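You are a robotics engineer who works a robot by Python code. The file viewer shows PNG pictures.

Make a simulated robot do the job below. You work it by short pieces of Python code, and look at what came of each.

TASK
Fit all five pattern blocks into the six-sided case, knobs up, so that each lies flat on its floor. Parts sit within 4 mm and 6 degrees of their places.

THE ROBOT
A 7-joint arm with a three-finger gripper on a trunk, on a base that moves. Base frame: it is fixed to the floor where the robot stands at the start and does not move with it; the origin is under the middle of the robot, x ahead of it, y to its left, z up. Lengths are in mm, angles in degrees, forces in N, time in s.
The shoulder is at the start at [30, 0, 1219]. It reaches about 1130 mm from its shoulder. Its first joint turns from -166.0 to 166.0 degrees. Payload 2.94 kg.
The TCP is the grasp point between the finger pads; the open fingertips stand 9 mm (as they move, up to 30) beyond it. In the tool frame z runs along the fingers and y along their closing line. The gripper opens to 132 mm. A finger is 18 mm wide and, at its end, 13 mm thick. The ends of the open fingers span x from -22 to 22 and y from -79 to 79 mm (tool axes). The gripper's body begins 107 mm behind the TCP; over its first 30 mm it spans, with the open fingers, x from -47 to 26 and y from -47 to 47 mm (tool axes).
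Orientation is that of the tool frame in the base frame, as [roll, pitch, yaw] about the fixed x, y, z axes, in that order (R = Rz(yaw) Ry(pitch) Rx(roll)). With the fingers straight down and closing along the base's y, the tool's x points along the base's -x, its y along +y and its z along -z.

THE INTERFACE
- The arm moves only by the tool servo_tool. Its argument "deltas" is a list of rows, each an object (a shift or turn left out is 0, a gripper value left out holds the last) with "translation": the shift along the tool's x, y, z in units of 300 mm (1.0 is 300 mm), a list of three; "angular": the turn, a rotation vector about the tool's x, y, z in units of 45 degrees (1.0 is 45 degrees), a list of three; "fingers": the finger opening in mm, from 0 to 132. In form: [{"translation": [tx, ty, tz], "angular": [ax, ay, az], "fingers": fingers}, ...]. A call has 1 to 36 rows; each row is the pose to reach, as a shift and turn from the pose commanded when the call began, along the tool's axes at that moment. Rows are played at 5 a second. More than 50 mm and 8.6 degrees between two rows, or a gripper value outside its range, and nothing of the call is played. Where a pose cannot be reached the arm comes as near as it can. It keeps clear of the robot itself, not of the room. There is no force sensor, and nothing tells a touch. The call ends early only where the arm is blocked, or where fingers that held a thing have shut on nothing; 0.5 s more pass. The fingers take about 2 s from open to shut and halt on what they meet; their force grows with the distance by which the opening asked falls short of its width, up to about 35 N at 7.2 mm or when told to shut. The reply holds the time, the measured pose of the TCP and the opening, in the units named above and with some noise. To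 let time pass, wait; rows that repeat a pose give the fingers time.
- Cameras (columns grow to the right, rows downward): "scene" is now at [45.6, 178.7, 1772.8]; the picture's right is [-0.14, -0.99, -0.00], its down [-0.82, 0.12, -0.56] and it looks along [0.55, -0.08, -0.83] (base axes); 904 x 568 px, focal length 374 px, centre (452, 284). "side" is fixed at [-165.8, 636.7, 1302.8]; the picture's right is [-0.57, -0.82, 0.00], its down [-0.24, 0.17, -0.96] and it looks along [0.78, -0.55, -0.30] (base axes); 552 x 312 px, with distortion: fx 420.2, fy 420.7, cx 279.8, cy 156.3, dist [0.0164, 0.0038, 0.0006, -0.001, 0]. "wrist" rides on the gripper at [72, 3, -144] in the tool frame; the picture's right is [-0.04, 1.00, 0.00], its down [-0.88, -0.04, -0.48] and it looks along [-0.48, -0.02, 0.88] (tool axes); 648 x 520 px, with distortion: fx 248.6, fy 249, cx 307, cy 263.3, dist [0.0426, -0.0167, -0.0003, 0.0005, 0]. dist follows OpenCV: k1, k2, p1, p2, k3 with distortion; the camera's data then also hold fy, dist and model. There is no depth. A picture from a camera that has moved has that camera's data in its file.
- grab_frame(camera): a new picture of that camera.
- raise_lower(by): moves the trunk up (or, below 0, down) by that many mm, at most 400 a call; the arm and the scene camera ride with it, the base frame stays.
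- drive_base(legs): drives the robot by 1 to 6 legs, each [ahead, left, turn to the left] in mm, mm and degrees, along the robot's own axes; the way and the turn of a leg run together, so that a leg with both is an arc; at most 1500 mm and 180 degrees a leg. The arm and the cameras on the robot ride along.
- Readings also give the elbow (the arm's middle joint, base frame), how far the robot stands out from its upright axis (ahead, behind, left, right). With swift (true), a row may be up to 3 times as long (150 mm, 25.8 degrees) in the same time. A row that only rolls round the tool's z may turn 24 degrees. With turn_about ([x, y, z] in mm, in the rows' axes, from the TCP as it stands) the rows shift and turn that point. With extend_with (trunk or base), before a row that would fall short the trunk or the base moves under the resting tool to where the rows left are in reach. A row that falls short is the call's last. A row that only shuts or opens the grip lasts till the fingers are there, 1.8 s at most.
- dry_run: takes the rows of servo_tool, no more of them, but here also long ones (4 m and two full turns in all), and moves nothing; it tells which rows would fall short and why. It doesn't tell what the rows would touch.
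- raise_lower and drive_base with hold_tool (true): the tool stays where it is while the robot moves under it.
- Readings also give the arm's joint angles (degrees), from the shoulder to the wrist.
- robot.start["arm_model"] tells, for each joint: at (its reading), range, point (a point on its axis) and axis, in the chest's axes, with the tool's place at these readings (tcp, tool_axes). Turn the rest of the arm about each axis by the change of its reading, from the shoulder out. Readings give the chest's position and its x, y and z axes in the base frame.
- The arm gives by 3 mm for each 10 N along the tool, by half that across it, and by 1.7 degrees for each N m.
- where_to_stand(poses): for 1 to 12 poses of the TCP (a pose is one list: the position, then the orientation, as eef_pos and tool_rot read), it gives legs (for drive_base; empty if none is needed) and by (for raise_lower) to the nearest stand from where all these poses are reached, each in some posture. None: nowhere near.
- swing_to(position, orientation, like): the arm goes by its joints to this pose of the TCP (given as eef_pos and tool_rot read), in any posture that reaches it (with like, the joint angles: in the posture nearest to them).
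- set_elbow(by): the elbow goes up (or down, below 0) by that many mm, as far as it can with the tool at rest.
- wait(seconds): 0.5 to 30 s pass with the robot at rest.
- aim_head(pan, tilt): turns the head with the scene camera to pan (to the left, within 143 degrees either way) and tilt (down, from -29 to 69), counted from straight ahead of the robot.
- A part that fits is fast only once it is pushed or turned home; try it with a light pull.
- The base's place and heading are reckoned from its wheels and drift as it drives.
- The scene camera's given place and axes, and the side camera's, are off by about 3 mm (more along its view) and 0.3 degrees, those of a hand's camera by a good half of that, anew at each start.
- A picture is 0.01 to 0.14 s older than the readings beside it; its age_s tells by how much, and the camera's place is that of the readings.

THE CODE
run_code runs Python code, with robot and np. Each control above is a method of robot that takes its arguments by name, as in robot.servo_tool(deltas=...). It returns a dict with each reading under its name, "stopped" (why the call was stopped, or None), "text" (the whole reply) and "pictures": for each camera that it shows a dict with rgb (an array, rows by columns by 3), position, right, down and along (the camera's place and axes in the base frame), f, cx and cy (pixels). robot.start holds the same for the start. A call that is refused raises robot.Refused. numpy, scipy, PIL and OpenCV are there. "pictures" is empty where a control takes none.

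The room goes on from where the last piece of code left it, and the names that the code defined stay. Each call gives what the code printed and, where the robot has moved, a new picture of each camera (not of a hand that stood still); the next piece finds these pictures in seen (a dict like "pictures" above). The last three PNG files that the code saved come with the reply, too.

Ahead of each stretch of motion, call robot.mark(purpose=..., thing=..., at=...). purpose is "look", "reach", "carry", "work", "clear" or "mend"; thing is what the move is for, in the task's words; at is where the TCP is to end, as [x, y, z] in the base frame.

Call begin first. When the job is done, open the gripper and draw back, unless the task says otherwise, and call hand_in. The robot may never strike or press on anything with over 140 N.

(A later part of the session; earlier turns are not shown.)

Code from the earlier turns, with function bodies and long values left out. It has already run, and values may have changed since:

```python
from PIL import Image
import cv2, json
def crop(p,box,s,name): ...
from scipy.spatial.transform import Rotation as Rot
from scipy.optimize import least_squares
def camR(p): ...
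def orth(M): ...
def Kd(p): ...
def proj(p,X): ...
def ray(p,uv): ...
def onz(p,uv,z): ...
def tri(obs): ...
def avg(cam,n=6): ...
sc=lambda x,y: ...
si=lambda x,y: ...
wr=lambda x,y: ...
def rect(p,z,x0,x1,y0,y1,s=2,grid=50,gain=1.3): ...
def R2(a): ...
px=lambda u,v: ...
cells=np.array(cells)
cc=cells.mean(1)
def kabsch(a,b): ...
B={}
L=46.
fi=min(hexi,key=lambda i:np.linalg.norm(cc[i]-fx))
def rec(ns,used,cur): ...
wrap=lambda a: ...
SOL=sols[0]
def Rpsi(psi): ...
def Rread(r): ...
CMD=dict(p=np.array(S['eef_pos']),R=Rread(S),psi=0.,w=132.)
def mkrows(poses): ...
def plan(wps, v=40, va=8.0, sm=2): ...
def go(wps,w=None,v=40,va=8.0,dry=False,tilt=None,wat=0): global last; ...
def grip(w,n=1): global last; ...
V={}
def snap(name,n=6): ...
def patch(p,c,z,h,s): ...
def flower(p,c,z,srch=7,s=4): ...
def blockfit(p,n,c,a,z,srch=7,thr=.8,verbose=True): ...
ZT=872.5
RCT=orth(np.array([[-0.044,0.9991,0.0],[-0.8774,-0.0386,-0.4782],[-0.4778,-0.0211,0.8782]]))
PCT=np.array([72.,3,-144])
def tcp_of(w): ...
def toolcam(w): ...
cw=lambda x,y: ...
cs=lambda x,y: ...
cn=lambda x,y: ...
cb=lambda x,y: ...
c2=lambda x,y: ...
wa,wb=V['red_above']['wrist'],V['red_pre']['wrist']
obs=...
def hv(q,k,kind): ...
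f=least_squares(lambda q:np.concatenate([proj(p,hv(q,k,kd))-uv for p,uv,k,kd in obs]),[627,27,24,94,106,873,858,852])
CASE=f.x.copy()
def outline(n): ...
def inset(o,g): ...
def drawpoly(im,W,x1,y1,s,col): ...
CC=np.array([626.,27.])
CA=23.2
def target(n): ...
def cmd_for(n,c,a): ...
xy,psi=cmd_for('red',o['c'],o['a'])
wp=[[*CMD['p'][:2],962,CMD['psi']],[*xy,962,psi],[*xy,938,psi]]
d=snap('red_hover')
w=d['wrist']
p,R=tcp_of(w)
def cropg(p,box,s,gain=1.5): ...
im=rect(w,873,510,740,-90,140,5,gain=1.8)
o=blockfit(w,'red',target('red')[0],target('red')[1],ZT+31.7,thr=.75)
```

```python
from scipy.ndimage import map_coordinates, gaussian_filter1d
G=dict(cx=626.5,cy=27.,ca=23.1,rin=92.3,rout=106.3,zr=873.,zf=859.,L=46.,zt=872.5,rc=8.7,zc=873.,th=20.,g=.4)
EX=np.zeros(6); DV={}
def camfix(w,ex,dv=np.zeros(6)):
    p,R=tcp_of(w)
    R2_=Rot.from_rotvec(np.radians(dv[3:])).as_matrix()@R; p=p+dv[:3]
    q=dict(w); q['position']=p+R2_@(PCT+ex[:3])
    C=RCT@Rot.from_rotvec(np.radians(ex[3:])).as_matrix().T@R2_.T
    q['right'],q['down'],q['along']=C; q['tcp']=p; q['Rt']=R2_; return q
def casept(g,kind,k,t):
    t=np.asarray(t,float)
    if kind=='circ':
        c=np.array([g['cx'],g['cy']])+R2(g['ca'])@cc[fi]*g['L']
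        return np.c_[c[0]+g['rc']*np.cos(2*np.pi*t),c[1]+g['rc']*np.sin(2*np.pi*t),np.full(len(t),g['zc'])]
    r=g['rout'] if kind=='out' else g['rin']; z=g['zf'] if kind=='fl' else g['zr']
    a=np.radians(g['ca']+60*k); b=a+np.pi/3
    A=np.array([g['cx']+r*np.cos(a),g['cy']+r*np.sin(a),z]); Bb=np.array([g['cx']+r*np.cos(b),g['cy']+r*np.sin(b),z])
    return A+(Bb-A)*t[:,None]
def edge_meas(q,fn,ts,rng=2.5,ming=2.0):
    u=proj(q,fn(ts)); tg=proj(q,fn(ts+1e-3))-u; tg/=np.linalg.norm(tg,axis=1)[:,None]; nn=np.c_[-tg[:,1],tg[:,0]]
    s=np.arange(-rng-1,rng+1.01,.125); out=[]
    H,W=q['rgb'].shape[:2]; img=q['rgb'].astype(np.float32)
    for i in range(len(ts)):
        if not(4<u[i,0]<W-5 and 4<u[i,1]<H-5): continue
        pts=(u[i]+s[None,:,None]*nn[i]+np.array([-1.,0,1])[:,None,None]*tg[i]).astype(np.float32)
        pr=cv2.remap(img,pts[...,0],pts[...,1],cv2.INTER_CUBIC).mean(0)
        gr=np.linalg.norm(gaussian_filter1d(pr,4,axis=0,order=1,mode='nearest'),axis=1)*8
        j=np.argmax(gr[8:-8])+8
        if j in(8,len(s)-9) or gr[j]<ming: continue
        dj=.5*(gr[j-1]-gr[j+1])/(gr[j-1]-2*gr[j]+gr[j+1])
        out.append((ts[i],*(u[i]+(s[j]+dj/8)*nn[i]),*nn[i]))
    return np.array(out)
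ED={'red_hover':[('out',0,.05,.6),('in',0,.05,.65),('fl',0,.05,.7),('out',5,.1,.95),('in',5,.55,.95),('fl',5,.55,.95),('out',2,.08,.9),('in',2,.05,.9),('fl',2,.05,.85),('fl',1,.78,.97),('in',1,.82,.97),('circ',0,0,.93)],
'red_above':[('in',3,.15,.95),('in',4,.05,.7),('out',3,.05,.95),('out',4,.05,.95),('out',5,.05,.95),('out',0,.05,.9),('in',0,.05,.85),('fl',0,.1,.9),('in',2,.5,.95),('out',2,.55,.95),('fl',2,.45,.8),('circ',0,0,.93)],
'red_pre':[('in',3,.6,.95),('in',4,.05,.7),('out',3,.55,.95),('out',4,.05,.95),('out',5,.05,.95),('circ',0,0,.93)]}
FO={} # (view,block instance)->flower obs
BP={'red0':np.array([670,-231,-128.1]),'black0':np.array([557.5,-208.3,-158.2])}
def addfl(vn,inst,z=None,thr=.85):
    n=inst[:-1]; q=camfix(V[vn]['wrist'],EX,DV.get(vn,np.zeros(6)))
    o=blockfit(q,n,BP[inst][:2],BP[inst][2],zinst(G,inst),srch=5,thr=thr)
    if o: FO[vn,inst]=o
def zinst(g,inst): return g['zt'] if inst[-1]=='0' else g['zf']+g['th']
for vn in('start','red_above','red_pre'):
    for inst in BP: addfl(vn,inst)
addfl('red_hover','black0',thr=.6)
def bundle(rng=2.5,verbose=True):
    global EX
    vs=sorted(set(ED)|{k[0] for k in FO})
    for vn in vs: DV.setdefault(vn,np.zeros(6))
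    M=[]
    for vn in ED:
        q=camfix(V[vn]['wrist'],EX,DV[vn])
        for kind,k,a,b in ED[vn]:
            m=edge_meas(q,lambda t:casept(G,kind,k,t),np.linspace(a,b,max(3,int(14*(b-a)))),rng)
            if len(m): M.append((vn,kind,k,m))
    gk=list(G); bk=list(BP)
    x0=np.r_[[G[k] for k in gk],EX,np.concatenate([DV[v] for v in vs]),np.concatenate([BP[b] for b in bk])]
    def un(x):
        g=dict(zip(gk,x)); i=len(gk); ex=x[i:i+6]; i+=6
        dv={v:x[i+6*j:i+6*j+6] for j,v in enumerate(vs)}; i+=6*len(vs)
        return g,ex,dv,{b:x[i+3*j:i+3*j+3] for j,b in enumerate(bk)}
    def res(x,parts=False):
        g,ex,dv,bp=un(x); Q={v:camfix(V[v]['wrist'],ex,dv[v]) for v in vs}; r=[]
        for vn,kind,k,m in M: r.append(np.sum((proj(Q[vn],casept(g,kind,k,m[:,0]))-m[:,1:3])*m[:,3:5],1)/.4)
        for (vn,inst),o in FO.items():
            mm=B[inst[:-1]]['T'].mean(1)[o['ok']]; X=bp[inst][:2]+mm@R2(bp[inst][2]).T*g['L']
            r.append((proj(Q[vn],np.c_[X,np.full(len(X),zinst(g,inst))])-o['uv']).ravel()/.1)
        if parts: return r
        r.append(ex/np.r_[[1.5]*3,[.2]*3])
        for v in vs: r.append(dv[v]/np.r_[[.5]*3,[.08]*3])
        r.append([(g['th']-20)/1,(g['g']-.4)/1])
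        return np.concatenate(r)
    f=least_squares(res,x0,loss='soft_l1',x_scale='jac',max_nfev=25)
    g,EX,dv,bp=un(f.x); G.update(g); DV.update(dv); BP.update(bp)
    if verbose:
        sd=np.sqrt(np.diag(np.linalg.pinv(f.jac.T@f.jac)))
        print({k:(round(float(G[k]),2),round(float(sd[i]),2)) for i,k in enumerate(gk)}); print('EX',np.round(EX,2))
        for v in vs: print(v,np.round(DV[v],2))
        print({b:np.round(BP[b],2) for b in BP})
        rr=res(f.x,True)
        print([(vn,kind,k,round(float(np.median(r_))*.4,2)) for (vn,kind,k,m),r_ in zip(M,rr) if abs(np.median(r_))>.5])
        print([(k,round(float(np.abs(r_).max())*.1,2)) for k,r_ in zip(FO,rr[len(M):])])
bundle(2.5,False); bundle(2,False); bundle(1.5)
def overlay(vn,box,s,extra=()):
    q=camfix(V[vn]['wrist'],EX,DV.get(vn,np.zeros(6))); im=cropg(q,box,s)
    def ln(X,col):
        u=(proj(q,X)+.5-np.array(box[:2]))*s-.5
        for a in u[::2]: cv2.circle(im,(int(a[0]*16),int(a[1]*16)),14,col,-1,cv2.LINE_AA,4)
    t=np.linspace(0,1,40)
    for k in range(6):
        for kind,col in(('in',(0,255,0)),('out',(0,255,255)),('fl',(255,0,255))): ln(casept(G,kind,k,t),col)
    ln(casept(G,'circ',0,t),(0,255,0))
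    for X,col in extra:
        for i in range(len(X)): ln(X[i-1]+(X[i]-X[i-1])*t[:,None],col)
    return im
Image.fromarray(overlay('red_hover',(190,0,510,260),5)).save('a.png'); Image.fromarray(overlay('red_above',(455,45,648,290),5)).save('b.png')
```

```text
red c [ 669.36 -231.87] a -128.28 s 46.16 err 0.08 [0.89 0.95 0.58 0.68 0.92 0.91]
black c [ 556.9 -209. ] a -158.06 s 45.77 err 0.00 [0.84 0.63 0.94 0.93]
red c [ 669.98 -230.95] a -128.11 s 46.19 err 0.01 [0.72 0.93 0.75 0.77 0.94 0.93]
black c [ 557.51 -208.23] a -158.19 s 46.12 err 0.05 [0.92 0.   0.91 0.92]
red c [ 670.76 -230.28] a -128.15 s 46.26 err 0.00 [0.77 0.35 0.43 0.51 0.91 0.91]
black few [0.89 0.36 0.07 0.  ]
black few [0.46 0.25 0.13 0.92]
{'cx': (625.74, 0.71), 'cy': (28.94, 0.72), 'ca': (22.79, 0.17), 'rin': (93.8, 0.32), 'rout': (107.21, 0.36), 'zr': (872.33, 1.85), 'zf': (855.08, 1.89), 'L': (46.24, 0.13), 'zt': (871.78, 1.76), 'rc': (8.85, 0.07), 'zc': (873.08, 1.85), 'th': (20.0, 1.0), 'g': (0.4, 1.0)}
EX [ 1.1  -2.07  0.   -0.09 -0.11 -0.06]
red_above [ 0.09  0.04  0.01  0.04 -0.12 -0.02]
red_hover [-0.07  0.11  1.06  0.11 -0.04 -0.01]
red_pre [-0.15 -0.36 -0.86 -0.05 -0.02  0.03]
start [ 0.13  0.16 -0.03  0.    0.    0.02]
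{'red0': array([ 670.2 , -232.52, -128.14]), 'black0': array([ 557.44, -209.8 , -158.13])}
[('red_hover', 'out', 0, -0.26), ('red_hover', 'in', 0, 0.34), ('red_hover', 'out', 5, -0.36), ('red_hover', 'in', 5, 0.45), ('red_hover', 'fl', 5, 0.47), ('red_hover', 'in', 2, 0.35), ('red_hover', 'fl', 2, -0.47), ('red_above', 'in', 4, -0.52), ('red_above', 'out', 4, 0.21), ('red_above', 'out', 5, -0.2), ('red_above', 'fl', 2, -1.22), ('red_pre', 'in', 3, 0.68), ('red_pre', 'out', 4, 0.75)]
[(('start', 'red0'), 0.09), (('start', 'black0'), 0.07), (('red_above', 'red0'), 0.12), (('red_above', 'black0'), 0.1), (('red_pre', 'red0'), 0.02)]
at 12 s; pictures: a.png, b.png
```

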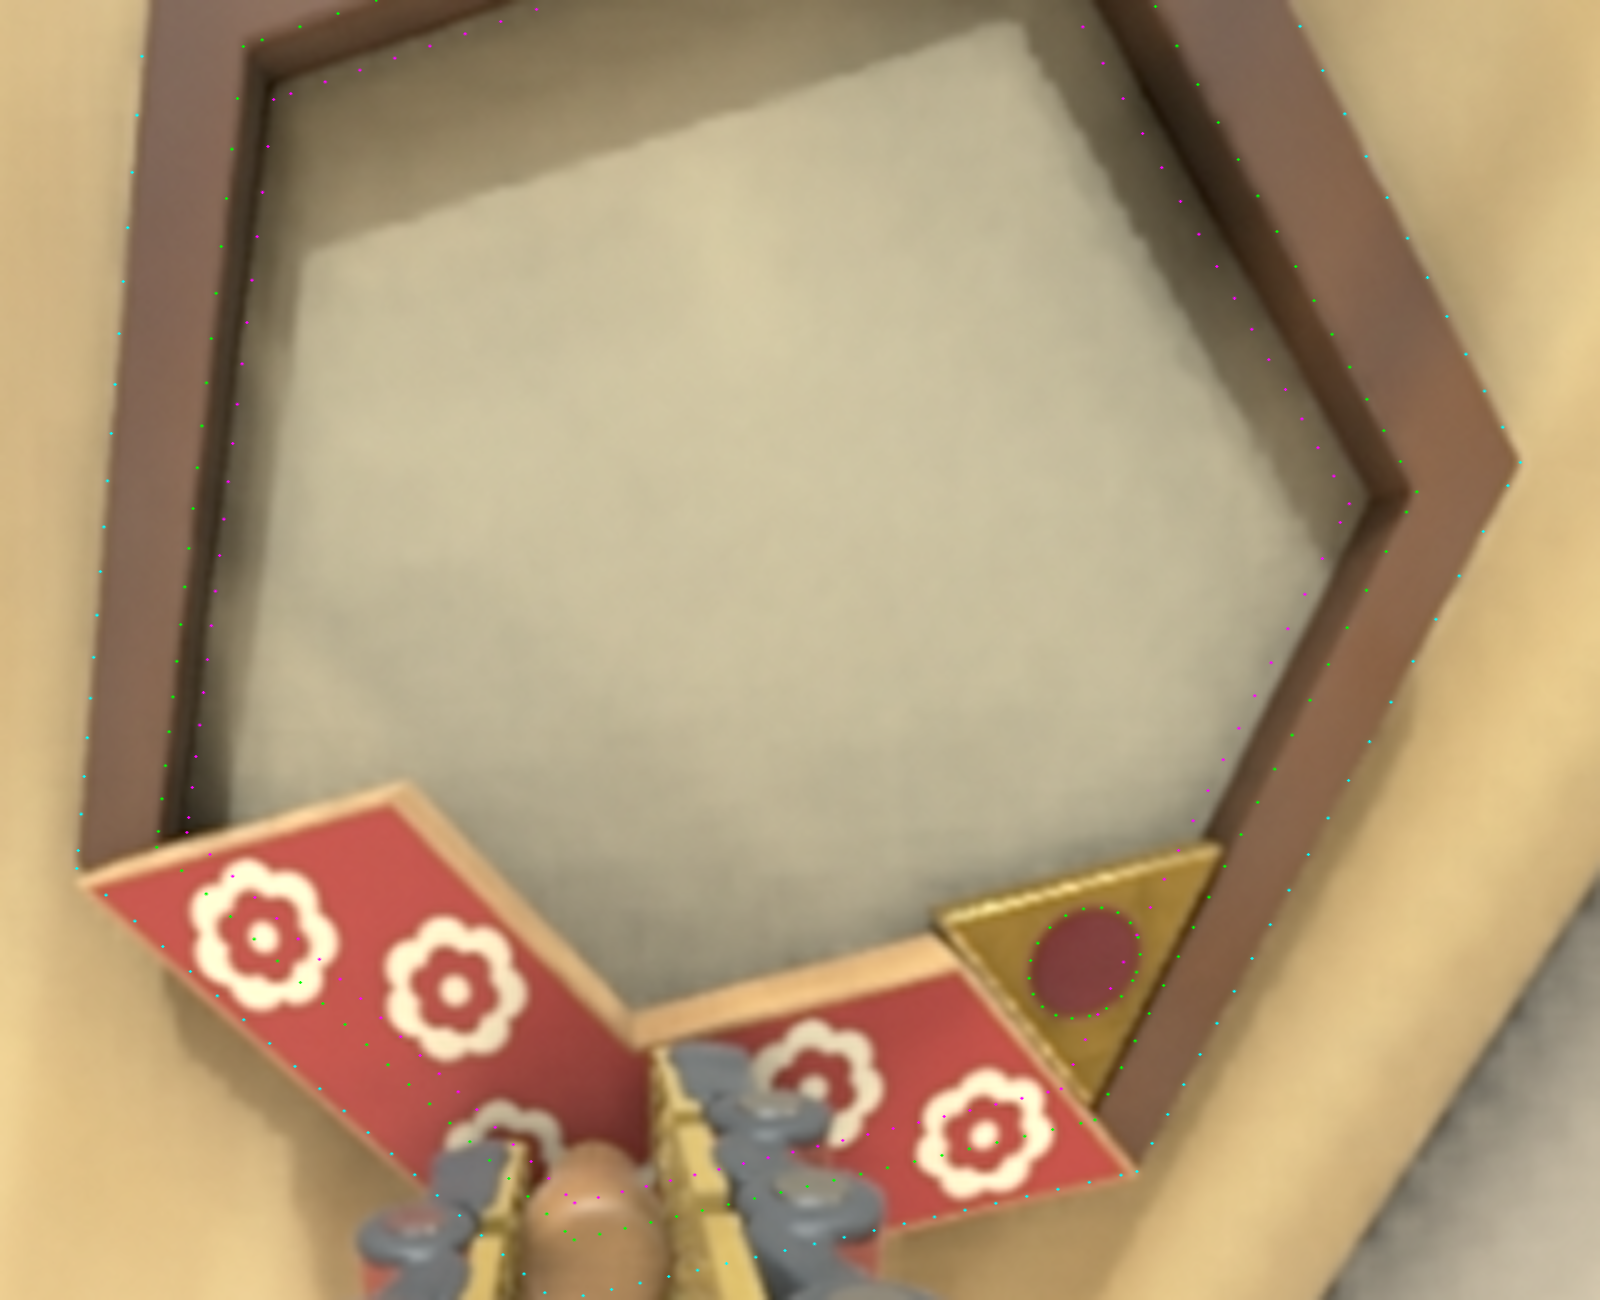

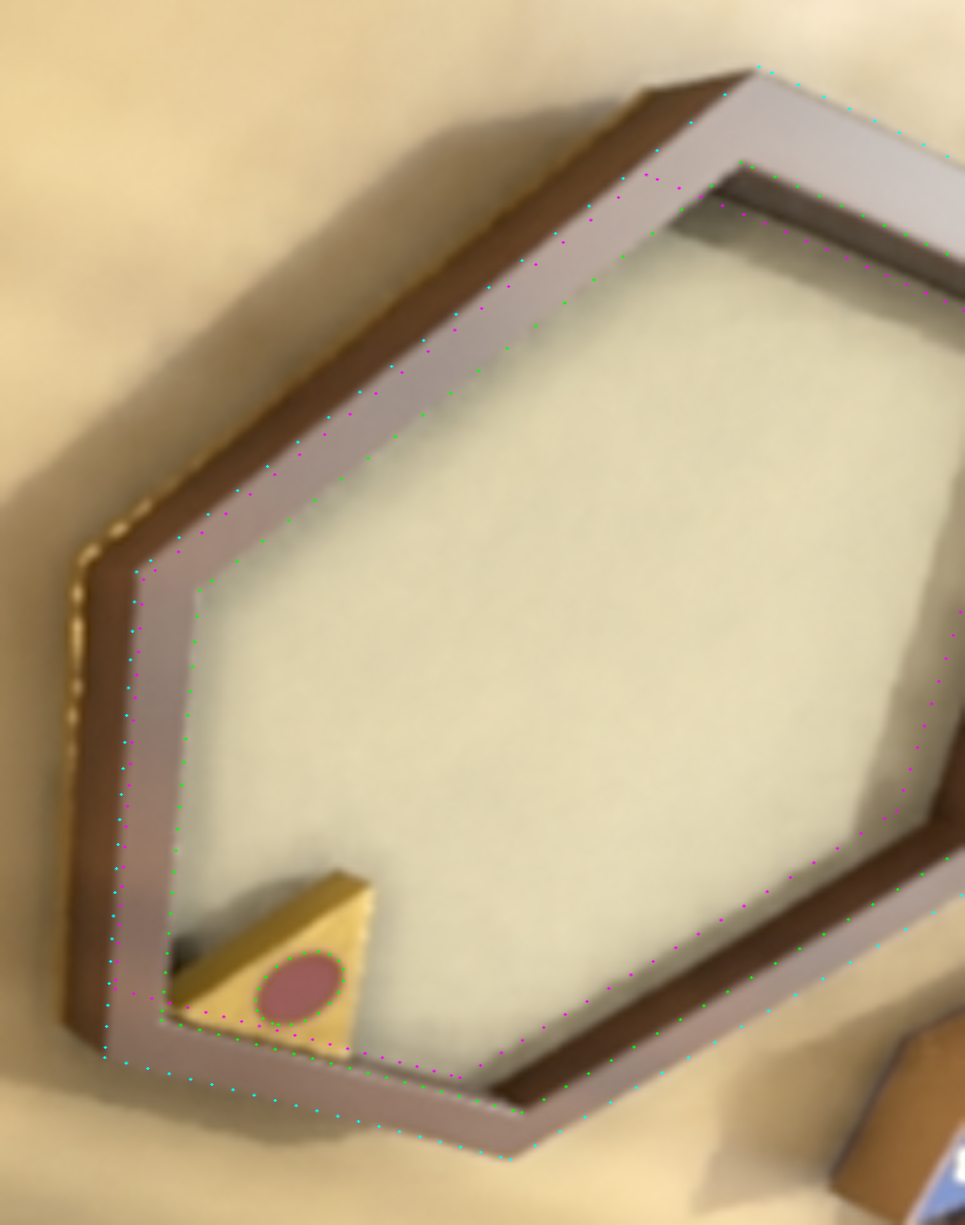

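```python
G['zf']=861.5
bundle(2.5,False); bundle(2,False); bundle(1.5)
def pnp(vn,n,c,a,z,thr=.8,verbose=True,srch=6):
    q=camfix(V[vn]['wrist'],EX,DV.get(vn,np.zeros(6)))
    o=blockfit(q,n,c,a,z,thr=thr,verbose=verbose,srch=srch)
    mm=B[n]['T'].mean(1)[o['ok']]*G['L']
    f=least_squares(lambda x:np.r_[(proj(q,np.c_[x[:2]+mm@R2(x[2]).T,np.full(len(mm),x[3])])-o['uv']).ravel()/.1,(x[3]-z)/1.],[*o['c'],o['a'],z])
    if verbose: print(vn,n,np.round(f.x,2),'res',np.round(np.abs(f.fun[:-1]).max()*.1,2),'tcp',np.round(q['tcp'],2),'dz',round(q['tcp'][2]-f.x[3],2))
    return f.x
pnp('red_grip','red',[670,-231],-128,871.8)
x=pnp('red_hover','red',[617,-25],143.3,904)
def target(n): k,t=SOL[n]; return np.array([G['cx'],G['cy']])+R2(G['ca'])@t*G['L'], wrap(G['ca']+60*k)
print(target('red'))
def poly3(n,c,a,z,g=.4):
    o=c+inset(B[n]['o']*G['L']/46,g)@R2(a).T; return np.c_[o,np.full(len(o),z)]
trip=lambda g:np.c_[np.array([G['cx'],G['cy']])+inset(cells[fi]*G['L'],g)@R2(G['ca']).T,np.full(3,G['zr'])]
ex=[(poly3('red',x[:2],x[2],x[3]),(0,0,255)),(poly3('red',x[:2],x[2],x[3]-20),(0,0,0)),(trip(.4),(255,0,0))]
Image.fromarray(overlay('red_hover',(190,0,510,260),5,ex)).save('a.png'); Image.fromarray(overlay('red_above',(455,45,648,290),5,ex[2:])).save('b.png')
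Image.fromarray(overlay('red_hover',(360,140,460,245),12,ex)).save('c.png')
```

```text
{'cx': (625.6, 0.74), 'cy': (28.59, 0.72), 'ca': (22.79, 0.18), 'rin': (93.55, 0.31), 'rout': (107.03, 0.34), 'zr': (871.77, 1.79), 'zf': (859.7, 1.83), 'L': (46.23, 0.14), 'zt': (871.77, 1.75), 'rc': (8.86, 0.07), 'zc': (872.27, 1.79), 'th': (20.0, 1.0), 'g': (0.4, 1.0)}
EX [ 0.34 -1.64 -0.    0.06 -0.   -0.11]
red_above [ 0.12  0.08 -0.09  0.04 -0.05  0.01]
red_hover [-0.1   0.06  0.54  0.09  0.04 -0.04]
red_pre [-0.27 -0.64 -1.24 -0.03  0.02  0.02]
start [ 0.26  0.3   0.2   0.02 -0.05  0.03]
{'red0': array([ 670.32, -232.62, -128.01]), 'black0': array([ 557.57, -210.05, -158.08])}
[('red_hover', 'in', 0, 0.27), ('red_hover', 'out', 5, -0.21), ('red_hover', 'in', 5, 0.46), ('red_hover', 'out', 2, -0.36), ('red_hover', 'fl', 2, 0.9), ('red_hover', 'fl', 1, 0.36), ('red_hover', 'in', 1, -0.55), ('red_above', 'in', 4, -0.63), ('red_above', 'out', 0, 0.33), ('red_above', 'in', 0, 0.2), ('red_above', 'fl', 0, -0.67), ('red_above', 'in', 2, -0.34), ('red_above', 'out', 2, -0.38), ('red_above', 'fl', 2, 0.9), ('red_pre', 'in', 3, 0.44), ('red_pre', 'in', 4, -0.8), ('red_pre', 'out', 4, 0.48)]
[(('start', 'red0'), 0.06), (('start', 'black0'), 0.07), (('red_above', 'red0'), 0.1), (('red_above', 'black0'), 0.07), (('red_pre', 'red0'), 0.04)]
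red c [ 670.48 -230.93] a -127.73 s 46.49 err 0.04 [0.91 0.72 0.24 0.53 0.91 0.91]
red_grip red [ 670.17 -231.01 -127.73  872.78] res 0.05 tcp [ 685.22 -232.36  903.7 ] dz 30.92
red c [615.3  -25.26] a 143.40 s 46.49 err 0.04 [0.92 0.71 0.2  0.52 0.91 0.92]
red_hover red [615.22 -24.95 143.4  904.98] res 0.06 tcp [614.22 -40.07 935.9 ] dz 30.92
(array([618.83251686, -24.91710515]), np.float64(142.7911401916927))
at 12 s; pictures: a.png, b.png, c.png
```

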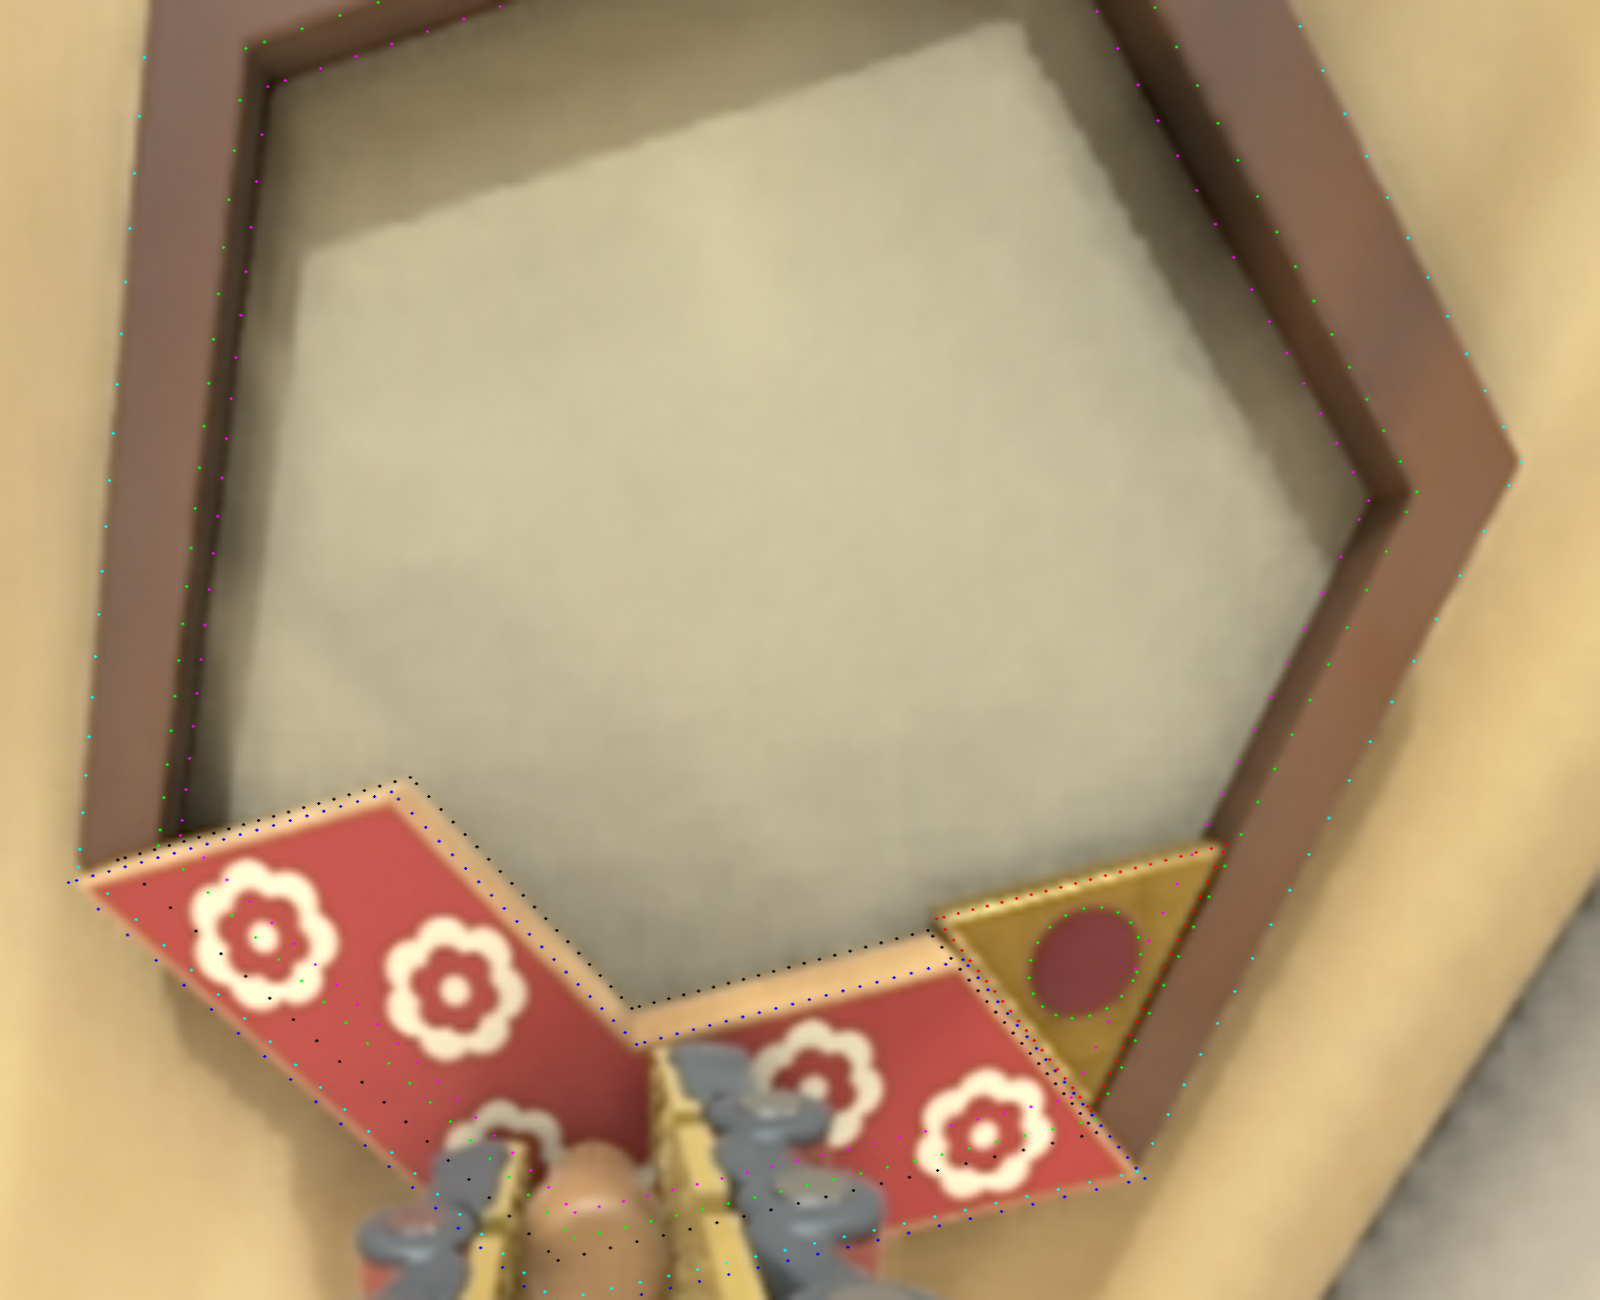

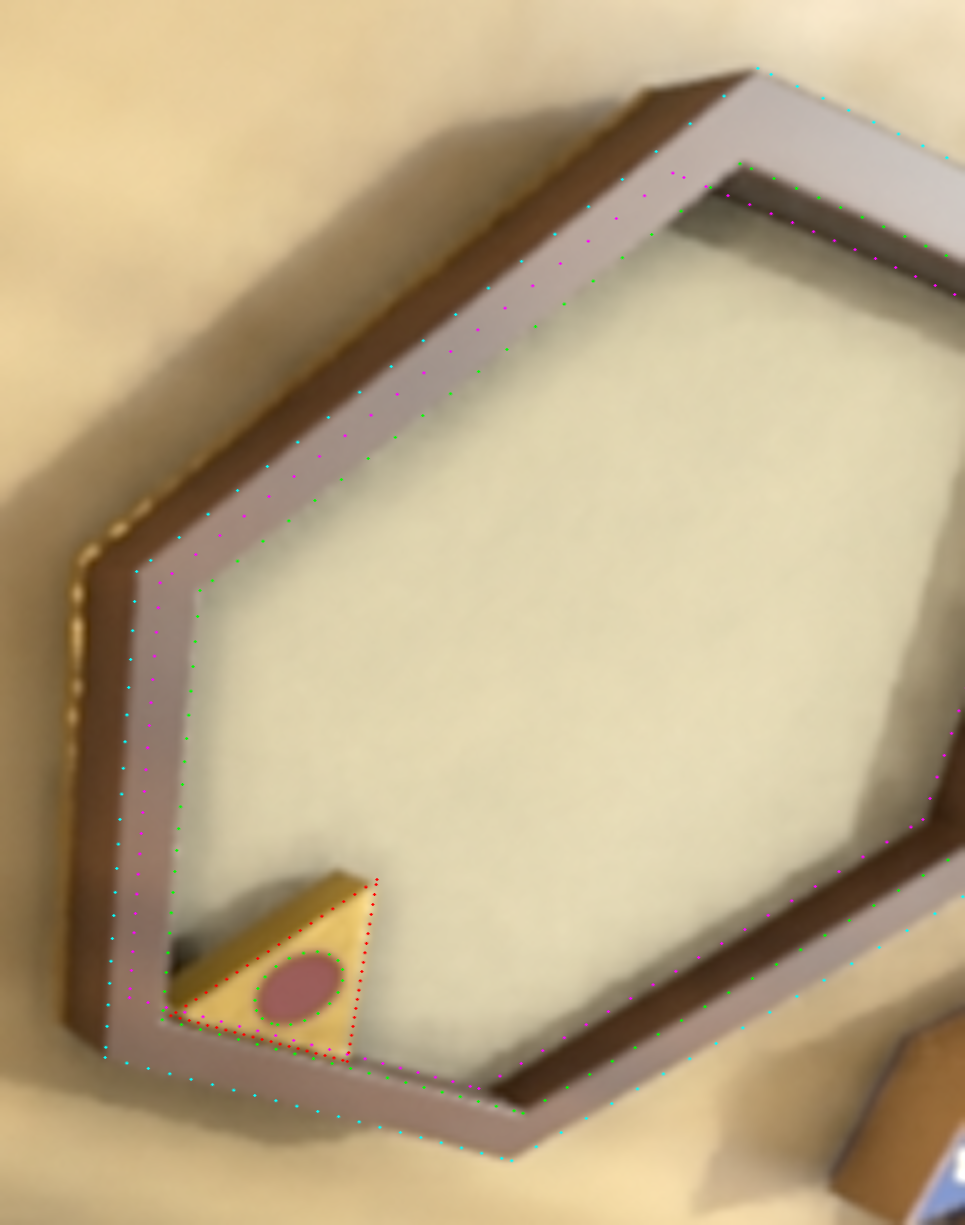

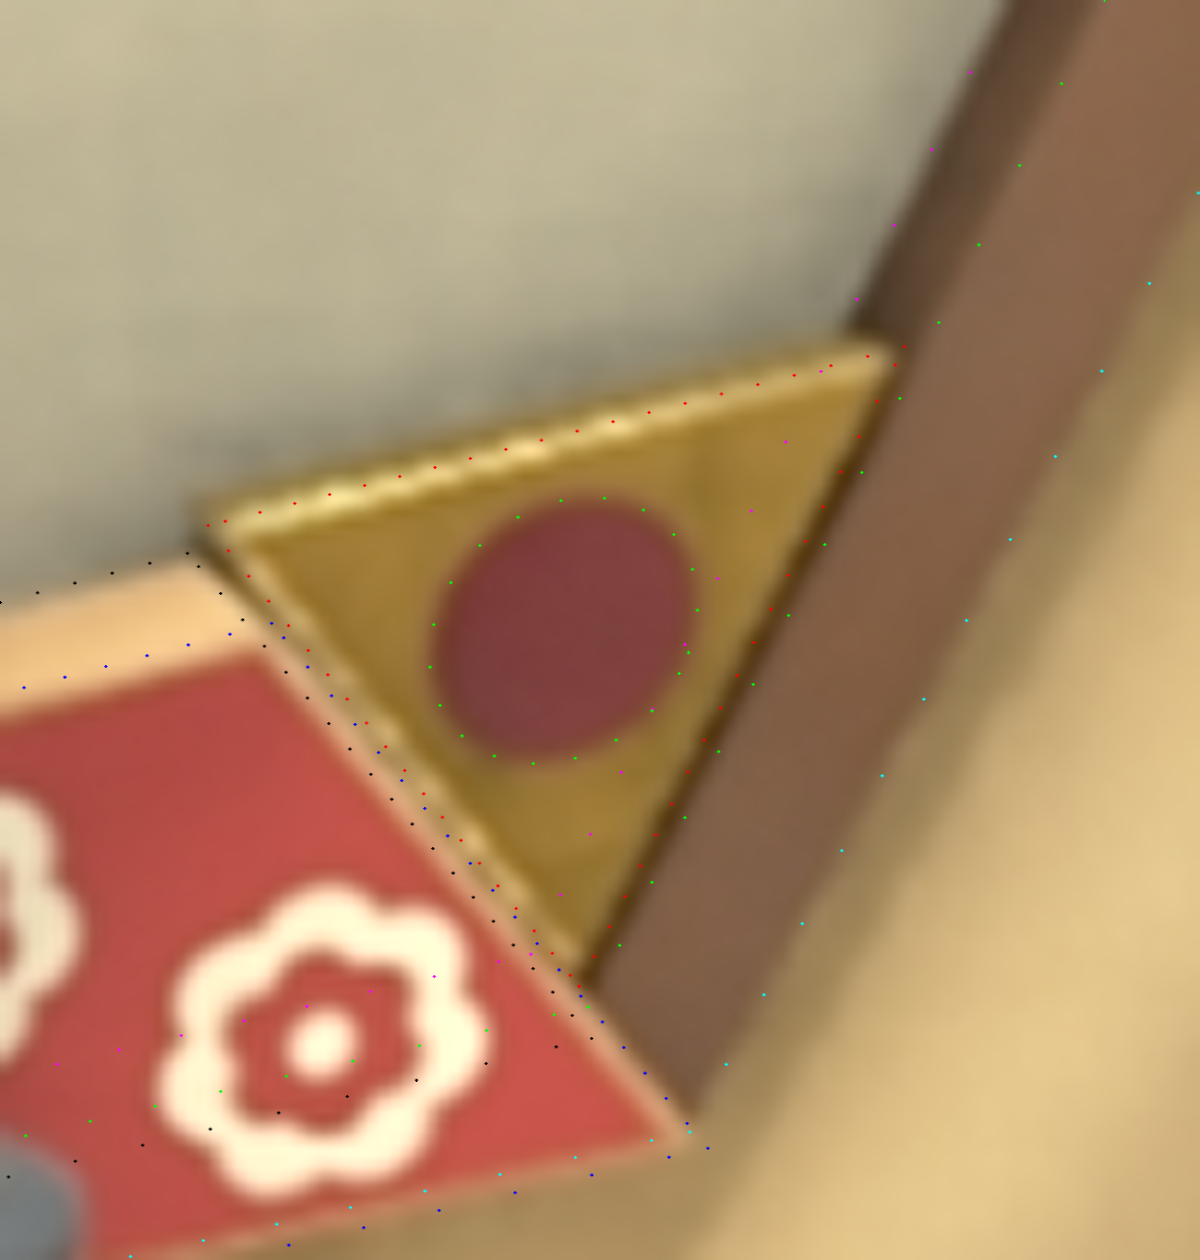

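```python
xy,psi=cmd_for('red',x[:2],x[2]); print(xy,psi)
r=go([[*xy,928.5,psi]],v=6)
d=snap('red_h2'); w=d['wrist']; p,R=tcp_of(w); print(p,Rot.from_matrix(R).as_euler('xyz',degrees=True))
ED['red_hover']=[e for e in ED['red_hover'] if not(e[0]=='fl' and e[1]==2)]
ED['red_h2']=ED['red_hover']
bundle(2,False); bundle(1.5)
x=pnp('red_h2','red',*target('red'),p[2]-31.2); print(target('red'))
ex=[(poly3('red',x[:2],x[2],x[3]),(0,0,255)),(poly3('red',x[:2],x[2],x[3]-20),(0,0,0)),(trip(.4),(255,0,0))]
Image.fromarray(overlay('red_h2',(190,0,510,260),5,ex)).save('a.png'); crop(d['side'],(250,150,350,235),12,'b.png')
```

```text
[619.41213175 -42.03551058] -79.54929982295624
4 rows; cmd [619.4 -42.  928.5 -79.5] stopped None
t: 12.8
eef_pos: [619.6, -41.2, 928.4]
tool_rot: [179.9, 0.1, 100.9]
width: 19.2
joint angles: [4.1, 24.0, 35.5, 83.9, 0.0, 36.1, 75.1]
elbow: [332.5, -20.6, 1500.8]
joints allow a turn about the tool's z of: [90.0, -240.0]
trunk travel left (down, up): [-283.0, 257.0]
robot x, y, heading: [-1.0, 0.4, -0.0]
stands out: [674.0, 270.0, 274.0, 270.0]
chest position: [6.9, 1.3, 1223.9]
chest axes: [[1.0, 0.0, -0.0054], [0.0, 1.0, -0.0006], [0.0054, 0.0006, 1.0]]
head pan, tilt: [-8.1, 55.9]
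[619.43515313 -39.44659928 928.23351512] [ 1.79761677e+02 -4.40020120e-02  1.00899103e+02]
{'cx': (625.72, 0.7), 'cy': (28.36, 0.68), 'ca': (22.78, 0.17), 'rin': (93.5, 0.31), 'rout': (107.06, 0.34), 'zr': (872.08, 1.71), 'zf': (860.41, 1.74), 'L': (46.21, 0.14), 'zt': (871.92, 1.72), 'rc': (8.87, 0.07), 'zc': (872.54, 1.72), 'th': (20.0, 1.0), 'g': (0.4, 1.0)}
EX [ 0.3  -2.03 -0.01  0.    0.03 -0.08]
red_above [ 0.1   0.07 -0.03  0.04 -0.07  0.01]
red_h2 [-0.36  0.18 -0.13  0.04  0.03  0.  ]
red_hover [ 0.19 -0.1   0.64  0.09  0.   -0.06]
red_pre [-0.31 -0.59 -1.15 -0.03  0.01  0.03]
start [ 0.33  0.28  0.24  0.02 -0.07  0.03]
{'red0': array([ 670.28, -232.82, -128.05]), 'black0': array([ 557.58, -210.2 , -158.11])}
[('red_hover', 'out', 5, -0.2), ('red_hover', 'in', 5, 0.38), ('red_hover', 'fl', 1, 0.64), ('red_hover', 'in', 1, -0.57), ('red_above', 'in', 4, -0.69), ('red_above', 'out', 0, 0.3), ('red_above', 'fl', 0, -0.48), ('red_above', 'in', 2, -0.41), ('red_above', 'out', 2, -0.33), ('red_above', 'fl', 2, 1.05), ('red_pre', 'in', 3, 0.39), ('red_pre', 'in', 4, -0.88), ('red_pre', 'out', 4, 0.48), ('red_h2', 'in', 0, 0.25), ('red_h2', 'out', 5, -0.27), ('red_h2', 'in', 5, 0.36), ('red_h2', 'circ', 0, -0.36)]
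[(('start', 'red0'), 0.07), (('start', 'black0'), 0.07), (('red_above', 'red0'), 0.09), (('red_above', 'black0'), 0.07), (('red_pre', 'red0'), 0.05)]
red c [619.99 -24.29] a 142.95 s 46.27 err 0.06 [0.92 0.71 0.2  0.52 0.91 0.92]
red_h2 red [619.97 -24.23 142.96 897.22] res 0.08 tcp [619.07 -39.26 928.11] dz 30.88
(array([618.94293781, -25.12271926]), np.float64(142.78299315303627))
at 13 s; pictures: scene, wrist, side, a.png, b.png
```

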